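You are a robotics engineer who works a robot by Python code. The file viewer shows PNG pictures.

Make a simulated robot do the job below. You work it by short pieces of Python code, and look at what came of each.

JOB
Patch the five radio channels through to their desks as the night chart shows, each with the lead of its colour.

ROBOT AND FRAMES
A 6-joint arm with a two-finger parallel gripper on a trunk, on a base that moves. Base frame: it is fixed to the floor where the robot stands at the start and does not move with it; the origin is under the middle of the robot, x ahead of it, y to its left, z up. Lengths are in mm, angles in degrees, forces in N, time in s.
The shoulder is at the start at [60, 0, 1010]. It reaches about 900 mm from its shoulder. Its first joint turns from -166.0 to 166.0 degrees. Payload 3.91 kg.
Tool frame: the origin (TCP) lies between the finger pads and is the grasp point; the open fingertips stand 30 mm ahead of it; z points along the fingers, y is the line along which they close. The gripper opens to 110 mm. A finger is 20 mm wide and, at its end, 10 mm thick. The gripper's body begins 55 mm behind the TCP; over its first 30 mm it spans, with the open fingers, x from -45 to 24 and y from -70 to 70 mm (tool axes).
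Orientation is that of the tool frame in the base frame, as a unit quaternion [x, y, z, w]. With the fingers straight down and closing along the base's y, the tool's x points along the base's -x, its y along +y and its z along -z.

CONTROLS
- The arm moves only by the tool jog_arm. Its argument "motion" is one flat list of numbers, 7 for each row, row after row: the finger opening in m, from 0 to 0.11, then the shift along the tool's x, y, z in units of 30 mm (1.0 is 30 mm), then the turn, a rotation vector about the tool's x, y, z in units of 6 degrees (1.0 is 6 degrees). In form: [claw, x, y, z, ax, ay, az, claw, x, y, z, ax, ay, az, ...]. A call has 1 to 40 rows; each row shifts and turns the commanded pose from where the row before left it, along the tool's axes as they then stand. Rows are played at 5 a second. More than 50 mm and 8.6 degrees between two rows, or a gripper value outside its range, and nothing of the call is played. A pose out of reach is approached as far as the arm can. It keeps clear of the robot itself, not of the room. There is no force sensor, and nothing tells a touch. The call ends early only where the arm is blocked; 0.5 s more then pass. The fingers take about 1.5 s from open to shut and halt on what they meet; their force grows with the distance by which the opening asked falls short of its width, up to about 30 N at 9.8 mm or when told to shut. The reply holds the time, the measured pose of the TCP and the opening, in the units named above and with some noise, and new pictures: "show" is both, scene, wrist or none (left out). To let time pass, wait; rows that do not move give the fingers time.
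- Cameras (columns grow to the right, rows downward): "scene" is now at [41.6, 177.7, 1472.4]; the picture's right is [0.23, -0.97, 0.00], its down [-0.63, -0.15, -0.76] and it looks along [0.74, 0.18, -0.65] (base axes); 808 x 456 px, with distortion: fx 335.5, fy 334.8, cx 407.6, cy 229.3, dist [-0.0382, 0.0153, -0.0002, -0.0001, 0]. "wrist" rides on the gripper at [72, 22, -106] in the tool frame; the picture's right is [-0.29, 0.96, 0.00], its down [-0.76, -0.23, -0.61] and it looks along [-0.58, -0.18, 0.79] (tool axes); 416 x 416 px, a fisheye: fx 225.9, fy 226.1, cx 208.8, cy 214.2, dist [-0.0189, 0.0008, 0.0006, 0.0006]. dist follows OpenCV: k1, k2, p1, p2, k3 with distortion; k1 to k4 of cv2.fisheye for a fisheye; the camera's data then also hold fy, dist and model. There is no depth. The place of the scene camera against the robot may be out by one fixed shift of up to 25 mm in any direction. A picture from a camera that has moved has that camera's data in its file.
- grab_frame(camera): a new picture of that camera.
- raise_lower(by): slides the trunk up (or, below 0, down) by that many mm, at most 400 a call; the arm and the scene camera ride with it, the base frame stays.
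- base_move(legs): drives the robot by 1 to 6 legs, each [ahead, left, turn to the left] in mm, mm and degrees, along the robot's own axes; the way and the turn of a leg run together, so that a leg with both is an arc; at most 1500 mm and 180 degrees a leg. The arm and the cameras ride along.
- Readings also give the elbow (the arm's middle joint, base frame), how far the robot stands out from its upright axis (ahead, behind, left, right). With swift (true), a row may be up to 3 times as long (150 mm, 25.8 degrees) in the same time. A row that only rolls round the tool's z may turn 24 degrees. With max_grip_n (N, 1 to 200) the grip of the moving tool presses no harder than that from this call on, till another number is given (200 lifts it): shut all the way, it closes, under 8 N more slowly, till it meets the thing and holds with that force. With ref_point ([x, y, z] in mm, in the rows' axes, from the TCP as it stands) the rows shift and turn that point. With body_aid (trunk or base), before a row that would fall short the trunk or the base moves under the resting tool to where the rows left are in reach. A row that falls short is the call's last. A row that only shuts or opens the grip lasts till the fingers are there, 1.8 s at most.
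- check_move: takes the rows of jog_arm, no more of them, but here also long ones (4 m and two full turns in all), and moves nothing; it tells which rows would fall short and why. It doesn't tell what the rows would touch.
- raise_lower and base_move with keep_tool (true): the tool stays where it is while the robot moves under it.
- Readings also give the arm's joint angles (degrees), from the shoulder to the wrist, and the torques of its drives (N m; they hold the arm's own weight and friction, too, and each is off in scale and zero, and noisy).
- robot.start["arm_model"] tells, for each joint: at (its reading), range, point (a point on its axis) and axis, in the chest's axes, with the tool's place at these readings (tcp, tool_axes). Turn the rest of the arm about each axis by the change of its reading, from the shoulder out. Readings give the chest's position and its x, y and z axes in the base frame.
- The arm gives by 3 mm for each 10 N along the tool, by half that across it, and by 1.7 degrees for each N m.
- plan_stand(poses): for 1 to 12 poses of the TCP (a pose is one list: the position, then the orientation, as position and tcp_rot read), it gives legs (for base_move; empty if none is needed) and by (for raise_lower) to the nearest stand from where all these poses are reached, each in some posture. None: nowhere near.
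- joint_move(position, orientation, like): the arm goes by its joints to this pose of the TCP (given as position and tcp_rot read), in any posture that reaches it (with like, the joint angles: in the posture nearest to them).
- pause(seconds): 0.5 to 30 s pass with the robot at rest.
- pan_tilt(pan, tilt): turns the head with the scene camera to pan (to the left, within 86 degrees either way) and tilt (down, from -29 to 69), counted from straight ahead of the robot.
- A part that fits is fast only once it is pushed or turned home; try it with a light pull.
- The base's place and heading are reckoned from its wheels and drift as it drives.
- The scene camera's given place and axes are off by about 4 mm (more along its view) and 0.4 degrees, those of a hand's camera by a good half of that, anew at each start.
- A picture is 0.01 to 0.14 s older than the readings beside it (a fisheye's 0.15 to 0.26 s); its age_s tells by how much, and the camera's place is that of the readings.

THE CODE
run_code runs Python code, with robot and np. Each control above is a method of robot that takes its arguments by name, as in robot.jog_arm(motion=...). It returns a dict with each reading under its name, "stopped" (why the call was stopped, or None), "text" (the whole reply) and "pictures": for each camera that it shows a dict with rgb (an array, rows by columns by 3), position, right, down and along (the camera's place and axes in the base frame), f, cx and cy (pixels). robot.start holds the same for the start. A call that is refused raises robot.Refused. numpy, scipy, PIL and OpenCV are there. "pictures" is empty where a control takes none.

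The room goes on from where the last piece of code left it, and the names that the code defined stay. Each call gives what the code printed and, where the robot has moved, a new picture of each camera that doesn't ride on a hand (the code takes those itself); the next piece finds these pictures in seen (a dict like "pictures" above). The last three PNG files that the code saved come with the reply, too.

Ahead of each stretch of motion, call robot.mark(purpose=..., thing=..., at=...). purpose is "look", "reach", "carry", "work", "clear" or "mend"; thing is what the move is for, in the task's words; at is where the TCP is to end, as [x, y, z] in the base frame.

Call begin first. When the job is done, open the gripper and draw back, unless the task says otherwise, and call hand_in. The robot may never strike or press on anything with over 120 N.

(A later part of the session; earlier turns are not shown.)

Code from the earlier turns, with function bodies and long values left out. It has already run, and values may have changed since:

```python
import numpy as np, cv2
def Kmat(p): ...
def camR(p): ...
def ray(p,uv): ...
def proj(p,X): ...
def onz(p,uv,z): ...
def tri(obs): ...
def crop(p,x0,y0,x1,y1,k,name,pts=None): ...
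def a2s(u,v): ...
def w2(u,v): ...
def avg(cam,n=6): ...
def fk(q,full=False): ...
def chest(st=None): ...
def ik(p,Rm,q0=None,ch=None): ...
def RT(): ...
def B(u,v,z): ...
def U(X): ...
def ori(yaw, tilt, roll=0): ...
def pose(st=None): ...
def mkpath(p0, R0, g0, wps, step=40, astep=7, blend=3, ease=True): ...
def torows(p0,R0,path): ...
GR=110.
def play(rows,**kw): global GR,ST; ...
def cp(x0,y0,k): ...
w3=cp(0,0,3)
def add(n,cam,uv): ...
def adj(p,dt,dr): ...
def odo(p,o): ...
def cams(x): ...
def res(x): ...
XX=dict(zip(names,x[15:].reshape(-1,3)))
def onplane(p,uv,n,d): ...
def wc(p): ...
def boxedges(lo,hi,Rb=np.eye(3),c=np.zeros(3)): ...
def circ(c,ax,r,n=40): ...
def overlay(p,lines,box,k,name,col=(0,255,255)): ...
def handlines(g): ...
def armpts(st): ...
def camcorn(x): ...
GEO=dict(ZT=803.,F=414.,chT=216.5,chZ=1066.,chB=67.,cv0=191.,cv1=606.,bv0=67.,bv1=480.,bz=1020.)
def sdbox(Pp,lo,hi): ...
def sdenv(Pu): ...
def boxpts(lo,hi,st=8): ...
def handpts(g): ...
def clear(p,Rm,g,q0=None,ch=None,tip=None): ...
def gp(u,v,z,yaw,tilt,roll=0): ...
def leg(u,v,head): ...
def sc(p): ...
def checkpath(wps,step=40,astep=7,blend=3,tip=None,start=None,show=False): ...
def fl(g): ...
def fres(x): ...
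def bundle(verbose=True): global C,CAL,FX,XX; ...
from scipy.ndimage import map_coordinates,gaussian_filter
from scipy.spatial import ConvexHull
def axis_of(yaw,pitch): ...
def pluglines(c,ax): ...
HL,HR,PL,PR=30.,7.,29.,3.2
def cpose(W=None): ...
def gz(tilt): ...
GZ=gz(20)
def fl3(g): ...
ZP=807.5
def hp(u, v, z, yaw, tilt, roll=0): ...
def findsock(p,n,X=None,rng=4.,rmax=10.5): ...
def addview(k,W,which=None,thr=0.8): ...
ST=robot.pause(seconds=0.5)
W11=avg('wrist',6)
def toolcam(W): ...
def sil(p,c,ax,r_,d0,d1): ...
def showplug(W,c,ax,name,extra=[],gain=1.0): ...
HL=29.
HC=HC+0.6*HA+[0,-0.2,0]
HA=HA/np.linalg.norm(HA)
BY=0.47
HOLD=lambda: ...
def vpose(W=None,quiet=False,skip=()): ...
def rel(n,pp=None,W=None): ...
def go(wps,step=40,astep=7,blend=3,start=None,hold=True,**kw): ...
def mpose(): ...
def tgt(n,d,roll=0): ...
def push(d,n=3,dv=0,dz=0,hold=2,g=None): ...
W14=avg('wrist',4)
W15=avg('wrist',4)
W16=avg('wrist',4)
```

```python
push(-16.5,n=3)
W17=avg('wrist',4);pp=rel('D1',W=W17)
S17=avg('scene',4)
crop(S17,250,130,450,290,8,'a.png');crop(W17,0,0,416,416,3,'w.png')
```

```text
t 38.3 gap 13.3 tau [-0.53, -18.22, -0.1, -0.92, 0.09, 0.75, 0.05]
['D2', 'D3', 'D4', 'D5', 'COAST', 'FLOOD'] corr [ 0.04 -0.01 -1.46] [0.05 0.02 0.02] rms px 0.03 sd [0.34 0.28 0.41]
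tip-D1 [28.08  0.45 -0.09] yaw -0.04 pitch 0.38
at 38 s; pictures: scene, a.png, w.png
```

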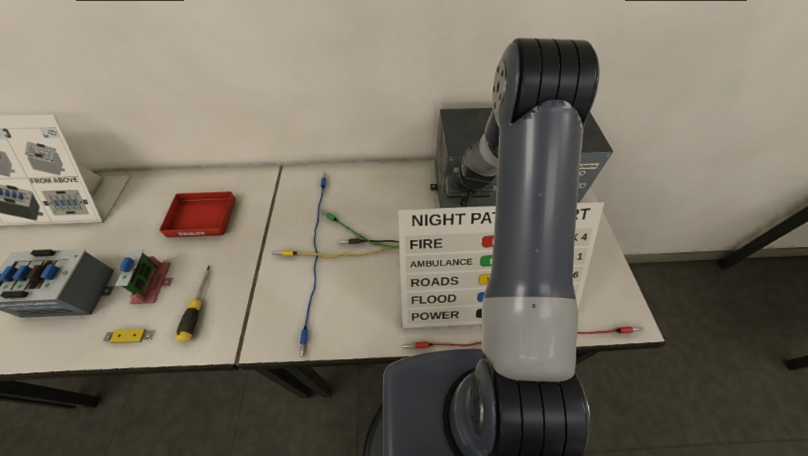

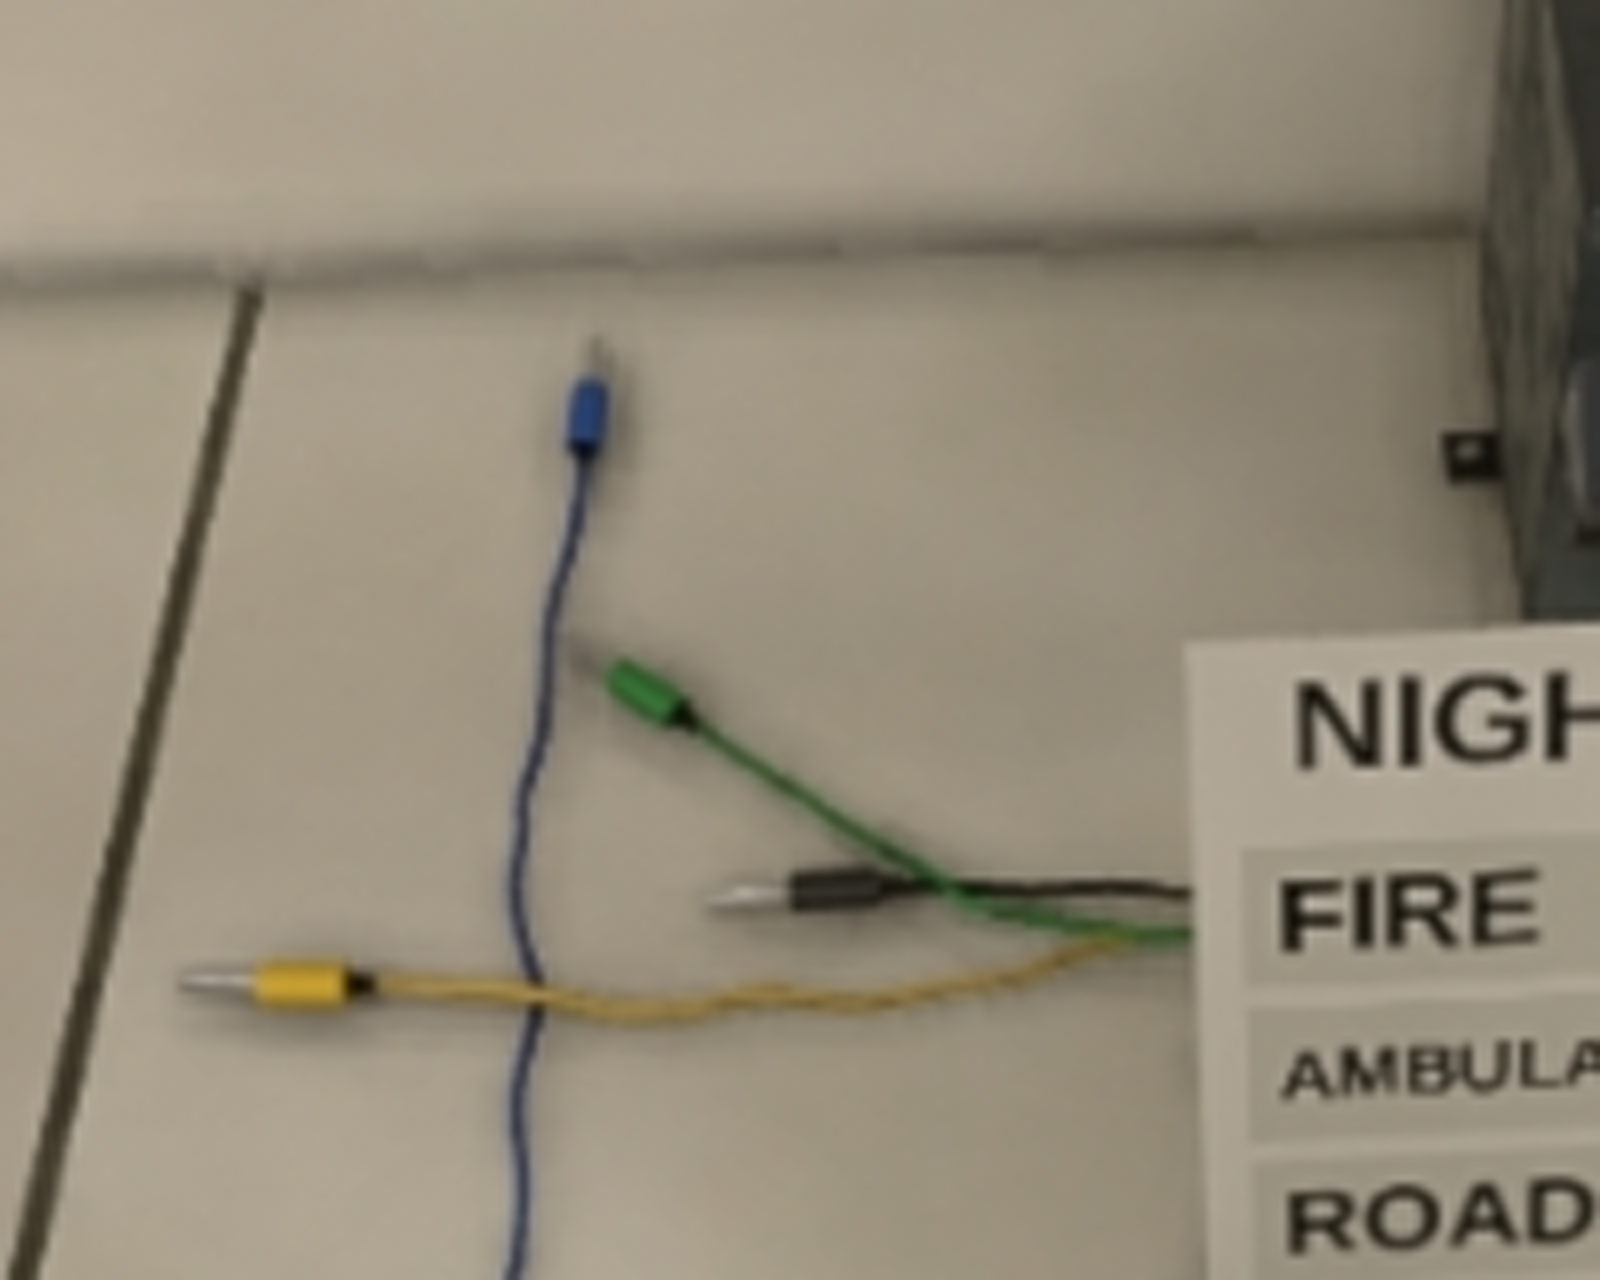

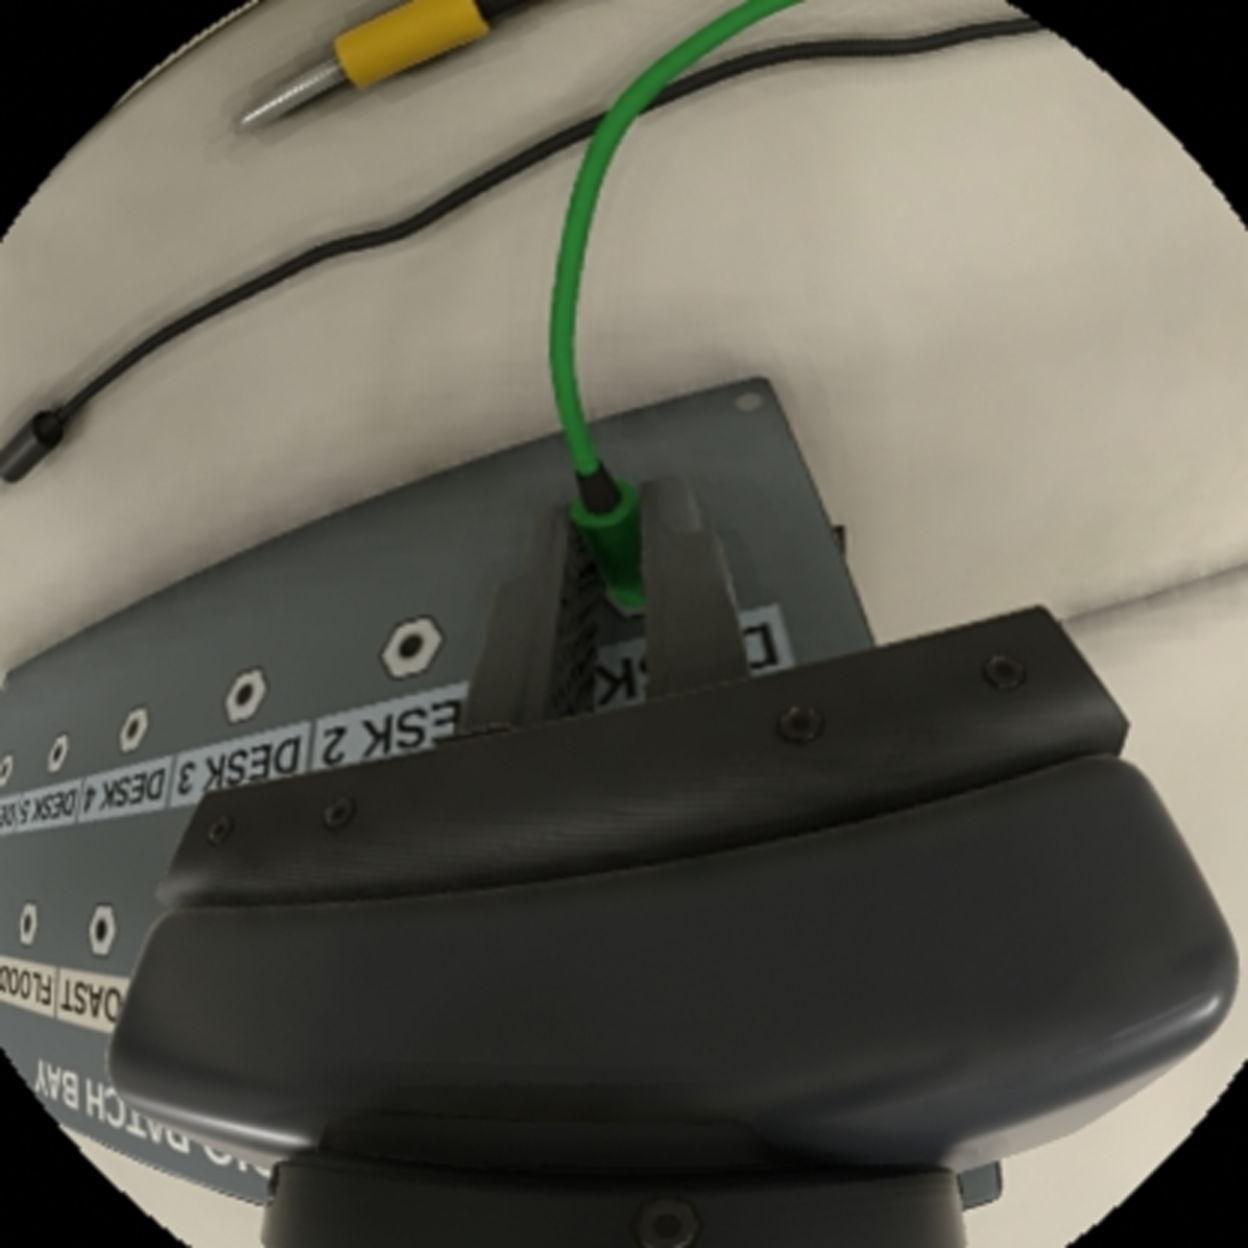

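```python
PLUGGED={'D1':'green'}
GEO.update(F=423.,chT=225.,chZ=1064.)
_sd0=sdenv
def sdenv(Pu):
    o=_sd0(Pu)
    for n in PLUGGED:
        s_=U(XX[n]);du=np.maximum(s_[0]-40-Pu[:,0],0)
        o[n]=np.hypot(du,np.maximum(np.hypot(Pu[:,1]-s_[1],Pu[:,2]-s_[2])-7,0))
    return o
pv=wc(W11)
a=U(onz(pv,w3(515,142),ZP));b=U(onz(pv,w3(265,257),ZP));c=U(onz(pv,w3(415,181),ZP));print(a,b,c,np.degrees(np.arctan2(*(b-a)[[1,0]])))
print('black cord',[U(onz(pv,w3(*q),803)) for q in[(410,350),(560,270),(750,190),(870,172)]])
p0,R0=pp
Gnow=U(p0+R0@[0,0,GZ]);print(Gnow)
GR_=GR;GR=28
wp=[(p0-R0[:,2]*28,R0,28,16),(*gp(372,436,915,-15,16),28,22),(*gp(340,434,910,-55,18,-5),28),(*gp(296,430,884,-90,20,-9),28)]
checkpath(wp,step=30,show=True);GR=GR_
q,e,o=clear(*gp(292.6,429,ZP+2,-90,20,-9),26);print(q,o[:5])
```

```text
[293.82 450.06 807.5 ] [293.98 380.96 807.5 ] [293.87 424.94 807.5 ] -89.86800535273076
black cord [array([340.6, 400.7, 803. ]), array([333.05, 448.06, 803.  ]), array([324.09, 500.73, 803.  ]), array([324.23, 533.54, 803.  ])]
[403.17 435.77 868.83]
0 [392.04 434.35 895.65] [  5.  56.   0.  87.   8.  17. -12.] [(6.1, 'fing/D1'), (8.6, 'body/bay')]
1 [389.56 434.63 903.02] [  5.  55.   0.  87.   7.  17. -11.] [(6.6, 'fing/D1'), (11.2, 'body/bay')]
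2 [384.77 435.22 913.58] [ 4. 53.  0. 88.  5. 18. -7.] [(11.6, 'fing/D1'), (14.6, 'body/bay')]
3 [377.98 436.1  925.17] [ 4. 51.  0. 89. -0. 20.  2.] [(17.0, 'body/bay'), (20.7, 'fing/D1')]
4 [370.68 437.1  933.41] [ 3. 50.  0. 90. -6. 23. 13.] [(17.0, 'body/bay'), (29.6, 'fing/bay')]
5 [364.   438.04 937.78] [  2.  49.   0.  90. -12.  25.  26.] [(16.2, 'body/bay'), (32.9, 'cam/chart')]
6 [358.4  438.85 939.12] [  0.  49.   0.  90. -17.  27.  38.] [(15.8, 'body/bay'), (33.8, 'cam/chart')]
7 [353.57 439.56 938.29] [ -1.  49.   0.  90. -22.  29.  50.] [(15.6, 'body/bay'), (36.1, 'fing/D1')]
8 [348.77 440.26 937.37] [ -2.  49.   0.  90. -25.  32.  60.] [(16.0, 'body/bay'), (35.4, 'fing/D1')]
9 [343.96 440.96 936.42] [ -3.  50.   0.  90. -27.  35.  69.] [(17.2, 'body/bay'), (34.5, 'fing/D1')]
10 [338.63 441.39 934.58] [ -4.  50.   0.  89. -29.  38.  78.] [(19.5, 'body/bay'), (34.0, 'fing/D1')]
11 [332.49 441.43 931.4 ] [ -4.  51.   0.  88. -29.  41.  85.] [(23.4, 'body/bay'), (34.4, 'fing/D1')]
12 [325.57 441.07 926.9 ] [ -5.  52.   0.  88. -29.  44.  91.] [(28.7, 'body/bay'), (36.9, 'fing/D1')]
13 [318.2  440.5  921.65] [ -5.  53.   0.  87. -28.  46.  97.] [(34.8, 'body/bay'), (42.1, 'fing/D1')]
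14 [310.85 439.92 916.41] [ -5.  54.   0.  86. -27.  49. 103.] [(40.1, 'body/bay'), (49.2, 'fore/gus')]
15 [304.94 439.46 912.2 ] [ -5.  55.   0.  85. -25.  51. 107.] [(45.2, 'body/bay'), (47.7, 'body/chart')]
16 [301.29 439.18 909.6 ] [ -5.  55.   0.  85. -25.  52. 109.] [(45.7, 'body/chart'), (48.6, 'body/bay')]
17 [299.9  439.07 908.6 ] [ -5.  56.   0.  85. -24.  53. 110.] [(45.0, 'body/chart'), (50.0, 'body/bay')]
rows 18 clear [((6.1, 0), 'fing/D1'), ((8.6, 0), 'body/bay'), ((10.9, 0), 'fing/bay'), ((32.4, 0), 'neck/bay'), ((32.9, 5), 'cam/chart')]
qmin [ -5.  49.   0.  85. -29.  16. -12.] qmax [  5.  57.   0.  90.   8.  53. 110.] dq [ 1.  2.  0.  1.  6.  3. 13.]
[ -4.66  65.52   0.    82.59 -27.29  45.84 114.75] [(21.6, 'body/D1'), (25.8, 'fore/chart'), (39.2, 'fore/gus'), (40.7, 'body/gus'), (49.0, 'fore2/gus')]
at 38 s; pictures: none, as the robot has not moved
```

```python
def release(back=3.2,g=28):
    R0=mpose()[1];t=R0.T@axis_of(BY,0)*back/30
    play([[GR/1000,*t,0,0,0],[g/1000,0,0,0,0,0,0]])
robot.mark(purpose='clear',thing='green lead plug in DESK 1',at=list(wp[0][0]))
release()
robot.mark(purpose='reach',thing='yellow lead, its plug behind the chart',at=list(gp(293,429,ZP,-90,20,-9)[0]))
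go(wp,step=30)
W18=avg('wrist',4);S18=avg('scene',2)
crop(W18,0,0,416,416,3,'w.png');crop(S18,250,100,620,290,4,'a.png')
```

```text
t 43.4 U [299.83 438.7  908.82] err [-0.07 -0.36  0.22] rot err [ 0.13 -0.27 -0.41] gap 28.6 
 q [-4.8, 56.1, 0.0, 84.5, -24.6, 52.8, 110.2] tau [0.22, -19.46, -0.18, -3.42, -0.19, 0.23, -0.05] chest z 1148.6
at 43 s; pictures: scene, w.png, a.png
```

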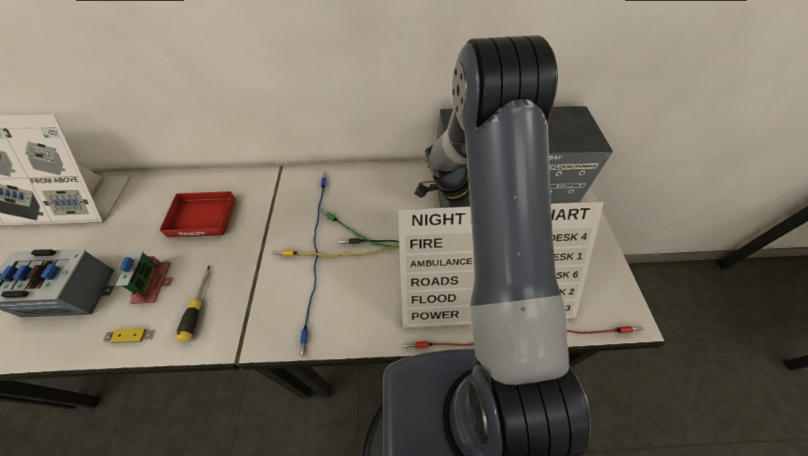

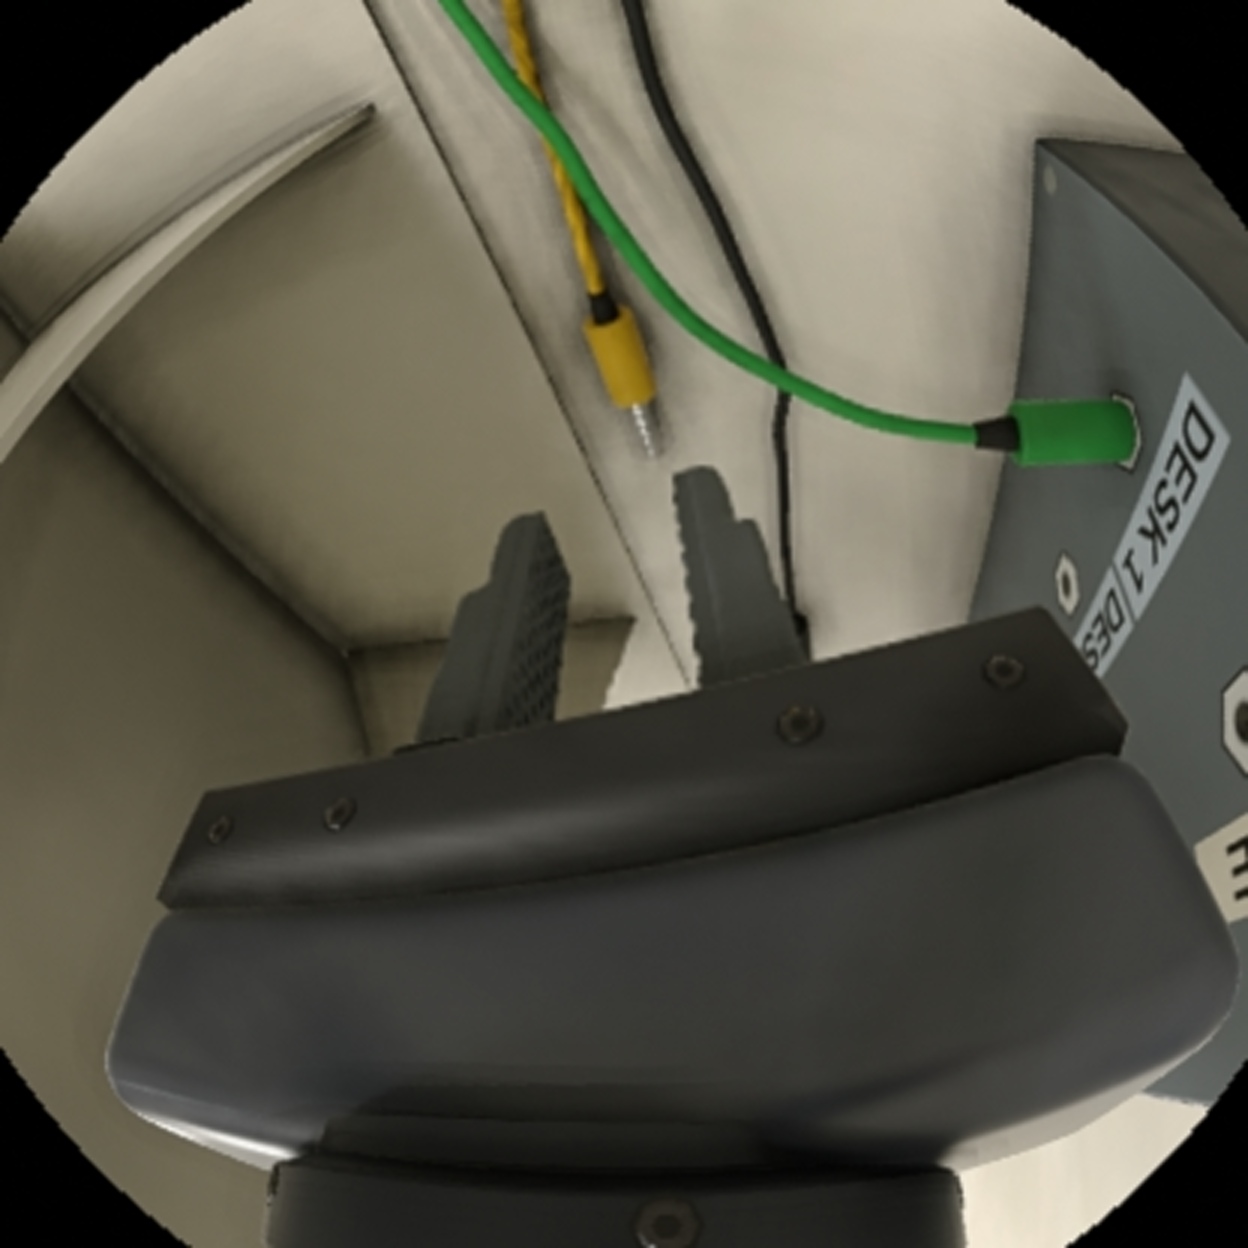

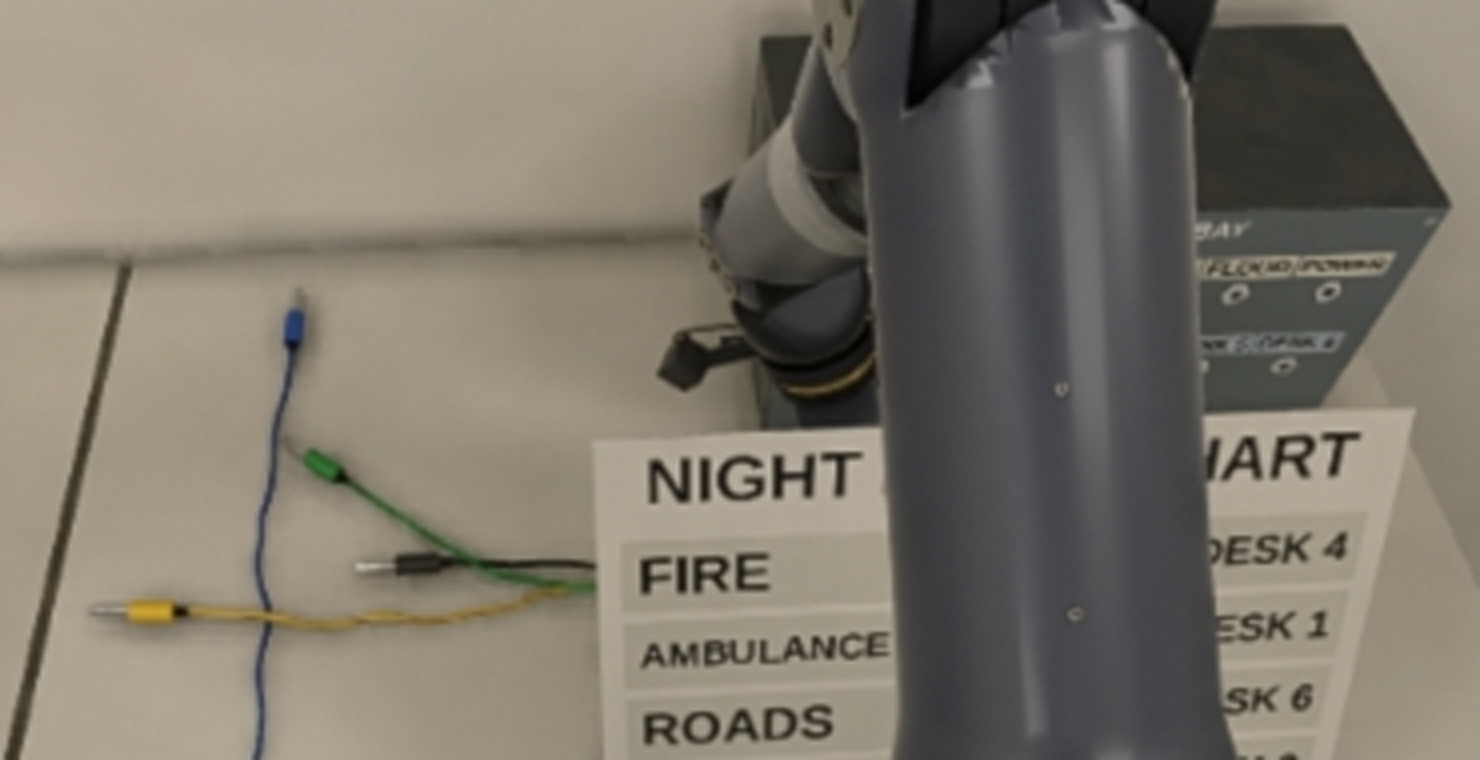

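```python
from scipy.optimize import minimize
def colness(rgb,col):
    f=rgb.astype(float)+4;r_,g_,b_=f[...,0],f[...,1],f[...,2];s_=r_+g_+b_
    if col=='green': return (g_-np.maximum(r_,b_))/s_
    if col=='yellow': return (np.minimum(r_,g_)-b_)/s_
    if col=='red': return (r_-np.maximum(g_,b_))/s_
    if col=='blue': return (b_-np.maximum(r_,g_))/s_
    if col=='black': return -np.log(s_)
def outline(p,c,ax):
    pts=np.r_[circ(c-ax*HL/2,ax,HR,48),circ(c+ax*HL/2,ax,HR,48)];uv=proj(p,pts);h=uv[ConvexHull(uv).vertices]
    h=np.r_[h,h[:1]];s_=np.r_[0,np.cumsum(np.linalg.norm(np.diff(h,axis=0),axis=1))];t=np.linspace(0,s_[-1],121)[:-1]
    q=np.c_[np.interp(t,s_,h[:,0]),np.interp(t,s_,h[:,1])];d=np.roll(q,-1,0)-np.roll(q,1,0);n=np.c_[d[:,1],-d[:,0]];n/=np.linalg.norm(n,axis=1)[:,None]
    n*=np.sign(((q-q.mean(0))*n).sum(1))[:,None]
    boot=np.r_[circ(c-ax*HL/2,ax,4.8,16),circ(c-ax*(HL/2+12),ax,3.8,16)];bu=proj(p,boot);bh=bu[ConvexHull(bu).vertices].astype(np.float32)
    w=np.array([cv2.pointPolygonTest(bh,(float(a),float(b)),True) for a,b in q]);return q,n,1/(1+np.exp((w+0.8)*2))
def fitplug(p,col,u,v,yaw,z=None,name='a.png',sp=(3,3,6)):
    z=ZP if z is None else z
    rgb=p['rgb'].astype(float);cn=gaussian_filter(colness(p['rgb'],col),0.5)
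    def cost(x,e=1.0):
        q,n,w=outline(p,B(x[0],x[1],z),axis_of(x[2],0))
        a=q-n*e;b=q+n*e
        return -((map_coordinates(cn,a.T[::-1],order=1)-map_coordinates(cn,b.T[::-1],order=1))*w).mean()
    x=np.array([u,v,yaw],float)
    for e in(3,1.5,1.0):
        x=minimize(cost,x,args=(e,),method='Nelder-Mead',options=dict(initial_simplex=np.r_[[x],x+np.diag(sp)*e/3],xatol=.02,fatol=1e-5)).x
    c=B(x[0],x[1],z);ax=axis_of(x[2],0);m=proj(p,c+ax*10).astype(int);h=45
    bx=(max(m[0]-h,0),max(m[1]-h,0),min(m[0]+h,p['rgb'].shape[1]),min(m[1]+h,p['rgb'].shape[0]))
    if name: overlay(p,pluglines(c,ax)+sil(p,c,ax,HR,-HL/2,HL/2),bx,12,name)
    print(col,'fit',x);return x
def mcam(W):
    # calibrated wrist camera at the mean of the two pose readings
    p0,R0=mpose();tc=toolcam(W);q=dict(W);q['position']=p0+R0@tc['position'];q['right'],q['down'],q['along']=(R0@camR(tc)).T;return q
PL=28.2
p18=mcam(W18);fy=fitplug(p18,'yellow',293.5,426,-90)
c17=np.array([(587,465),(563,400),(560,330),(575,240),(600,160),(640,95),(700,50),(790,0)]);c17=np.array([w3(*q) for q in c17])
t=np.linspace(0,7,141);c17=np.c_[np.interp(t,range(8),c17[:,0]),np.interp(t,range(8),c17[:,1])]
for q in[(975,435),(880,422),(790,382),(700,330),(640,268),(590,195),(545,120)]:
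    best_=min(((np.abs(tri([(p18,w3(*q)),(wc(W17),a)])[1]).sum(),i) for i,a in enumerate(c17)))
    print(U(tri([(p18,w3(*q)),(wc(W17),c17[best_[1]])])[0]),round(best_[0],1))
print('black',[U(onz(p18,w3(*q),803)) for q in[(780,420),(770,340),(715,210),(660,100)]])
```

```text
yellow fit [290.13 424.86 -89.65]
[377.99 435.81 871.66] 0.0
[356.42 438.64 868.23] 0.0
[337.75 447.55 862.1 ] 0.4
[320.9  460.94 857.13] 0.5
[311.7  476.7  853.49] 0.2
[305.86 493.8  848.78] 0.5
[302.74 504.76 827.13] 21.6
black [array([334.87, 385.81, 803.  ]), array([335.65, 419.3 , 803.  ]), array([327.53, 465.88, 803.  ]), array([321.14, 500.59, 803.  ])]
at 43 s; pictures: a.png
```

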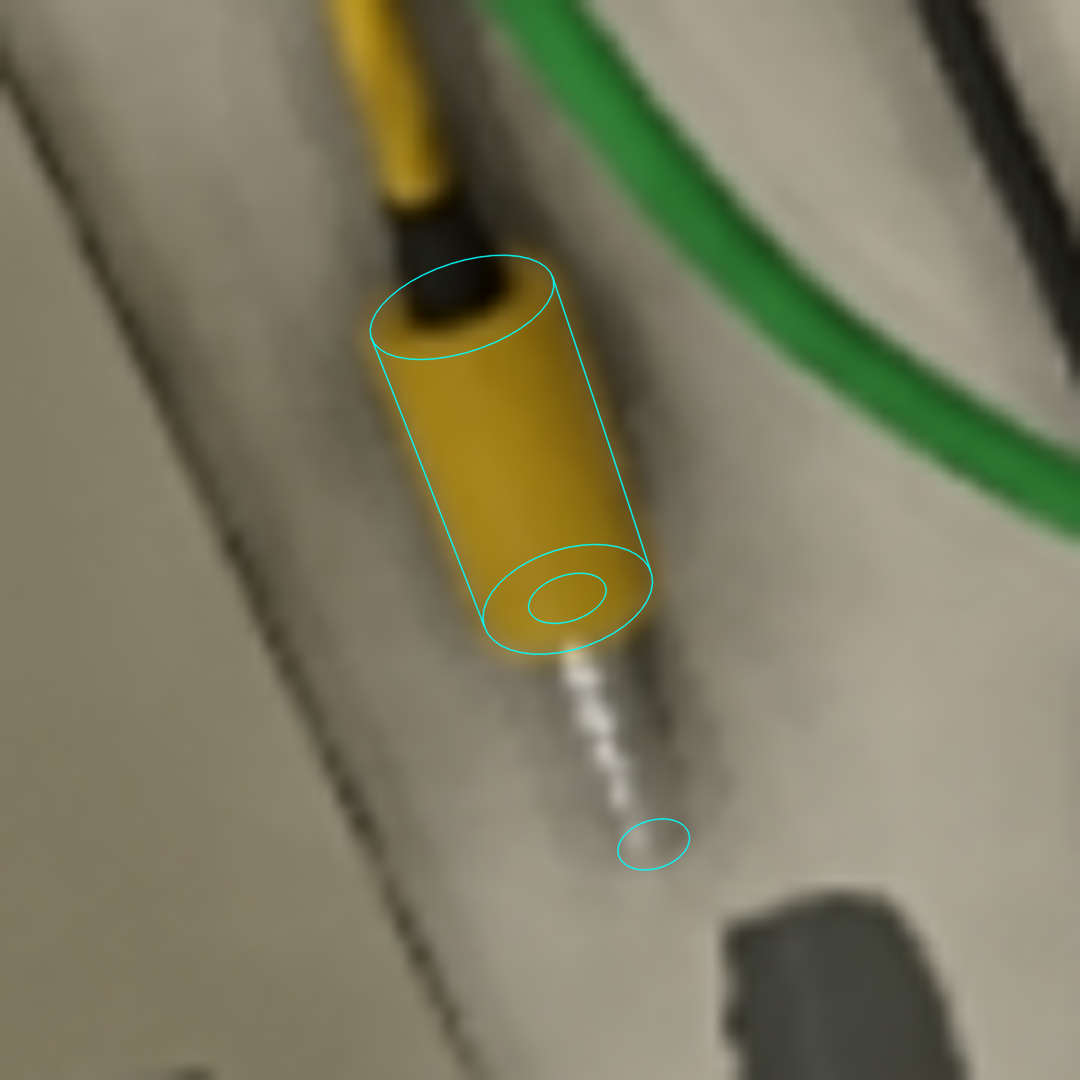

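```python
ZT=800.2;ZP=807.2
def grasp(x,tilt,roll=0,back=2.5,press=0.7):
    Rm=ori(x[2],tilt,roll);c=B(x[0],x[1],ZP)-axis_of(x[2],0)*back
    cor=np.array([[a,b,30] for a in(-10,10) for b in(-15,15)])
    low=(cor@Rm.T)[:,2].min()
    gzz=(ZT-low-ZP)/(-Rm[2,2])
    return c-Rm@[0,0,gzz]-[0,0,press],Rm,gzz
for ro in(0,-3,-5,-9):
    p,Rm,gzz=grasp(fy,19,ro);print(ro,gzz,clear(p,Rm,24)[2][:3])
p,Rm,gzz=grasp(fy,19,-4.5)
wp=[(p+Rm@[0,0,-14],Rm,24,22),(p,Rm,23,6)]
checkpath(wp,blend=1.5)
```

```text
0 26.03993136458993 [(0.3, 'fore/chart'), (29.7, 'fore/gus'), (32.1, 'body/gus')]
-3 26.861184682398143 [(9.1, 'fore/chart'), (32.8, 'body/D1'), (33.5, 'fore/gus')]
-5 27.399599089013673 [(14.3, 'fore/chart'), (29.6, 'body/D1'), (34.9, 'fore/gus')]
-9 28.460307635782105 [(23.1, 'body/D1'), (24.4, 'fore/chart'), (39.3, 'fore/gus')]
rows 7 clear [((13.1, 6), 'fore/chart'), ((30.4, 6), 'body/D1'), ((33.8, 5), 'fore/gus'), ((35.0, 4), 'body/gus'), ((47.0, 3), 'neck/chart')]
qmin [ -5.  56.   0.  84. -31.  39. 110.] qmax [ -4.  64.   0.  87. -25.  53. 119.] dq [0. 2. 0. 1. 2. 4. 3.]
at 43 s; pictures: none, as the robot has not moved
```

```python
p,Rm,gzz=grasp(fy,19,-5)
wp=[(p+Rm@[0,0,-14],Rm,24,22),(p,Rm,23,6)]
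go(wp,blend=1.5)
W19=avg('wrist',4);p19=mcam(W19)
fy2=fitplug(p19,'yellow',*fy)
p0,R0=mpose();print('handle in tool',R0.T@(B(fy2[0],fy2[1],ZP)-p0),R0.T@axis_of(fy2[2],0),gzz)
```

```text
t 45.3 U [291.59 437.91 833.1 ] err [-0.73  1.61  0.79] rot err [ 0.07 -0.01  0.2 ] gap 23.0 
 q [-4.3, 64.4, 0.0, 86.1, -29.8, 39.8, 118.3] tau [0.78, -18.69, -0.33, -2.27, -0.29, 0.12, -0.01] chest z 1148.7
yellow fit [289.62 427.11 -88.63]
handle in tool [-1.73  0.27 28.07] [-0.95  0.02  0.32] 27.399599089013673
at 45 s; pictures: scene, a.png
```

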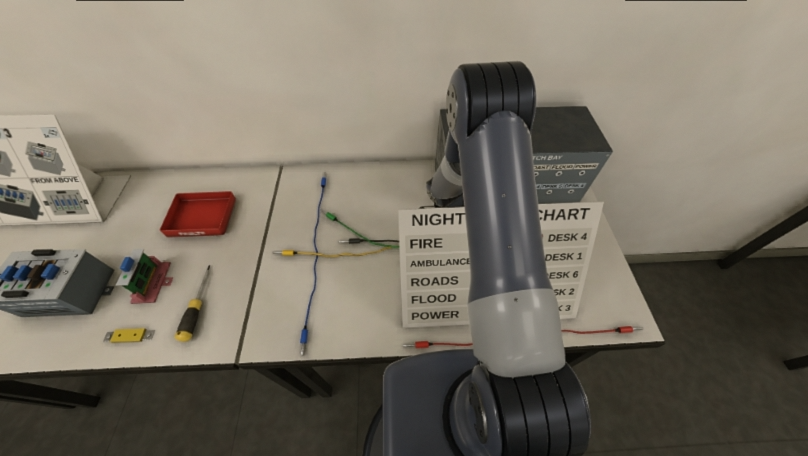

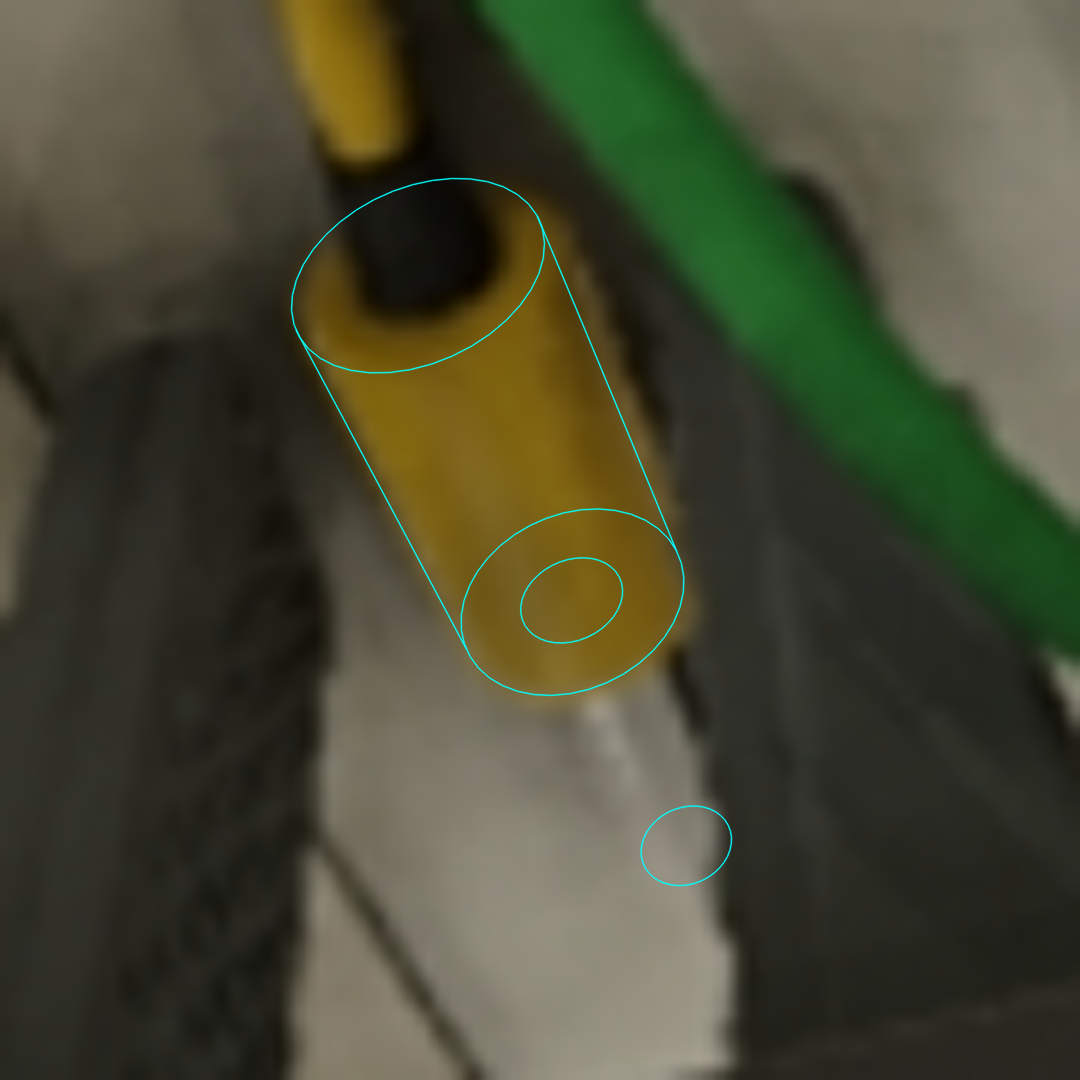

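```python
def close(up=0.5):
    R0=mpose()[1]
    play([[0.016,*(R0.T@[0,0,up]/30),0,0,0],[0,0,0,0,0,0,0],[0,0,0,0,0,0,0]])
    print('gap',ST['finger_gap'],'tau',ST['joint torques'],U(mpose()[0]))
close()
W20=avg('wrist',4)
p0,R0=mpose()
HA=np.array([-np.cos(np.radians(19)),0,np.sin(np.radians(19))]);HC=np.array([-1.9,-0.2,27.9])
showplug(W20,HC,HA,'a.png',gain=1.2)
TIP=HC+HA*(HL/2+PL);GZ=27.3
wp=[(*gp(293,400,822,-90,19,-5),0,14),(*gp(312,320,838,-80,19,-3),0,22),(*gp(342,215,865,-45,19,0),0,24),(*gp(360,135,870,-8,19,0),0,22),(*tgt('D6',-8),0,12)]
checkpath(wp,step=24,tip=TIP)
```

```text
gap 13.7 tau [-0.21, -19.44, -0.26, -2.75, -0.12, 0.26, -0.01] [292.53 437.38 833.61]
rows 22 clear [((2.8, 21), 'pin/bay'), ((15.6, 0), 'fore/chart'), ((21.9, 15), 'neck/chart'), ((27.7, 13), 'fore/gus'), ((29.3, 3), 'body/D1')]
qmin [ -4.  58.   0.  63. -36.  21. -53.] qmax [ 39.  66.   0.  87.  20.  40. 118.] dq [ 3.  1.  0.  4.  9.  3. 17.]
at 47 s; pictures: scene, a.png
```

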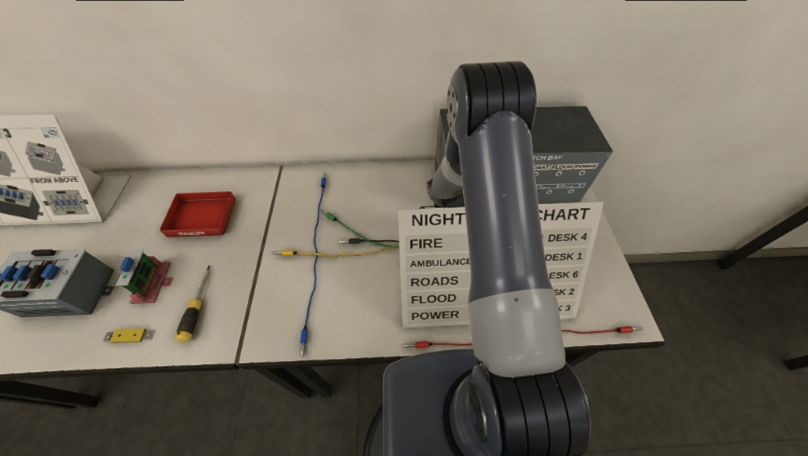

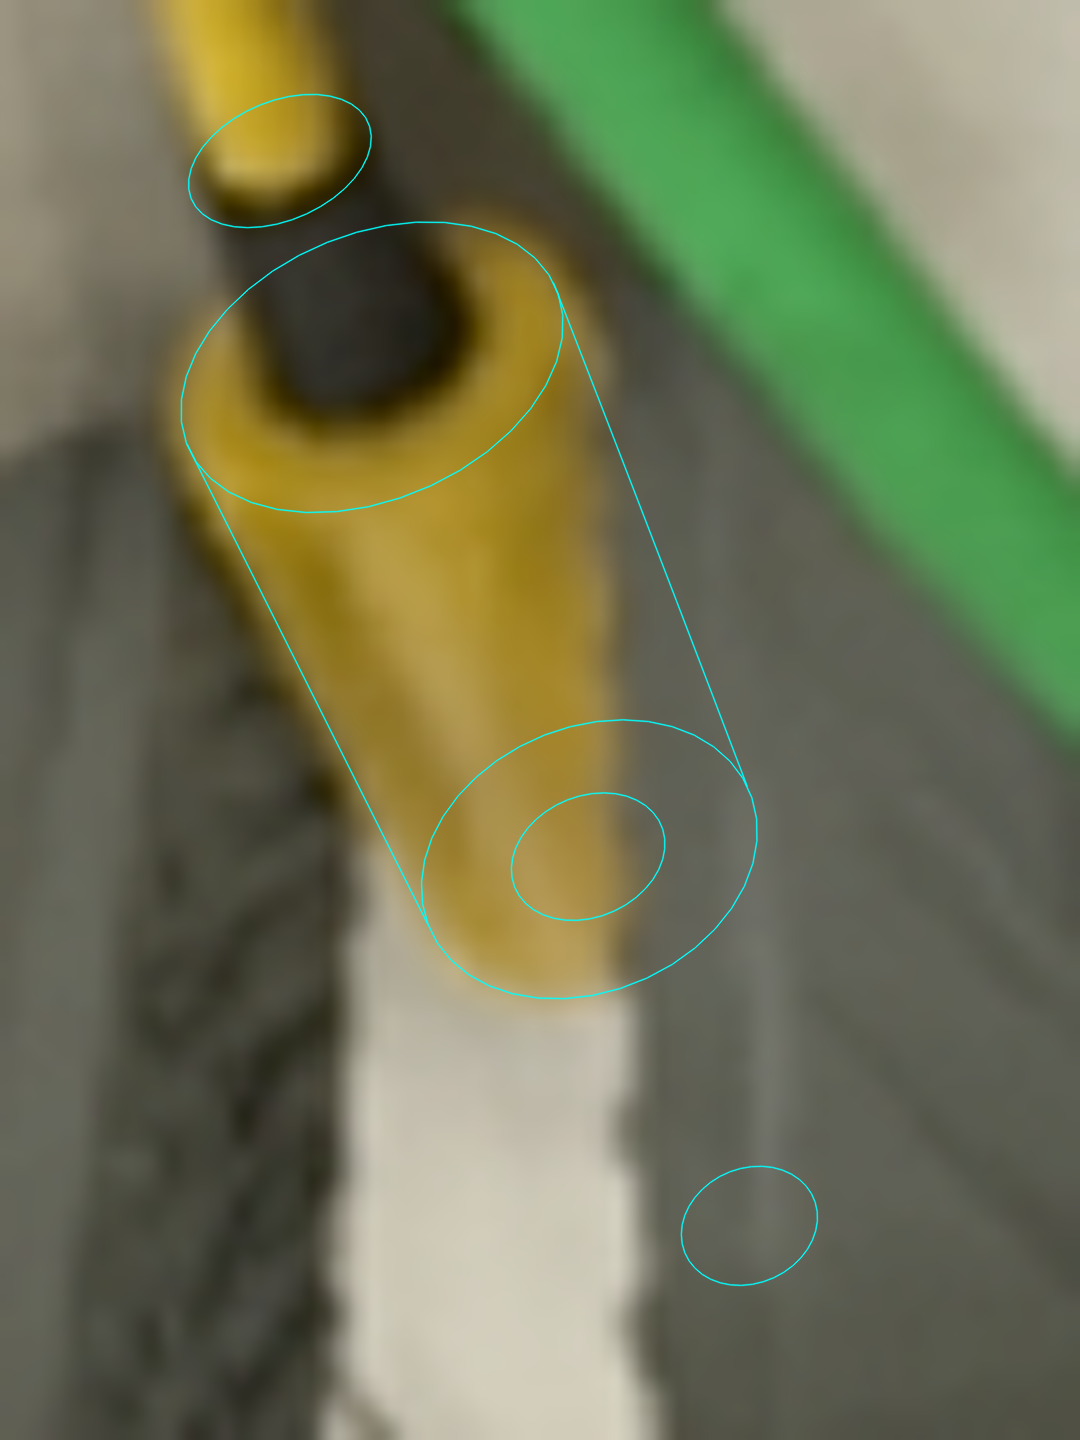

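```python
robot.mark(purpose='carry',thing='yellow lead plug to DESK 6',at=list(tgt('D6',-8)[0]))
go(wp,step=24)
W21=avg('wrist',4);S21=avg('scene',2);pp=rel('D6',W=W21)
crop(W21,0,0,416,416,3,'w.png');crop(S21,250,100,620,290,4,'b.png');showplug(W21,HC,HA,'a.png')
```

```text
t 52.0 U [362.24 117.05 894.08] err [-0.37 -0.12 -1.25] rot err [-0.13 -0.08 -0.01] gap 0.1 
 q [38.9, 66.3, 0.0, 62.8, 19.9, 37.7, -53.6] tau [-0.62, -23.19, -0.3, -5.18, 0.25, -0.27, 0.01] chest z 1149.9
['D3', 'D4', 'D5', 'COAST'] corr [ 2.04  0.22 -0.2 ] [ 0.05 -0.    0.08] rms px 0.06 sd [0.39 0.33 0.36]
tip-D6 [-7.3   1.16 -1.37] yaw 0.04 pitch 0.07
at 52 s; pictures: scene, w.png, b.png, a.png
```

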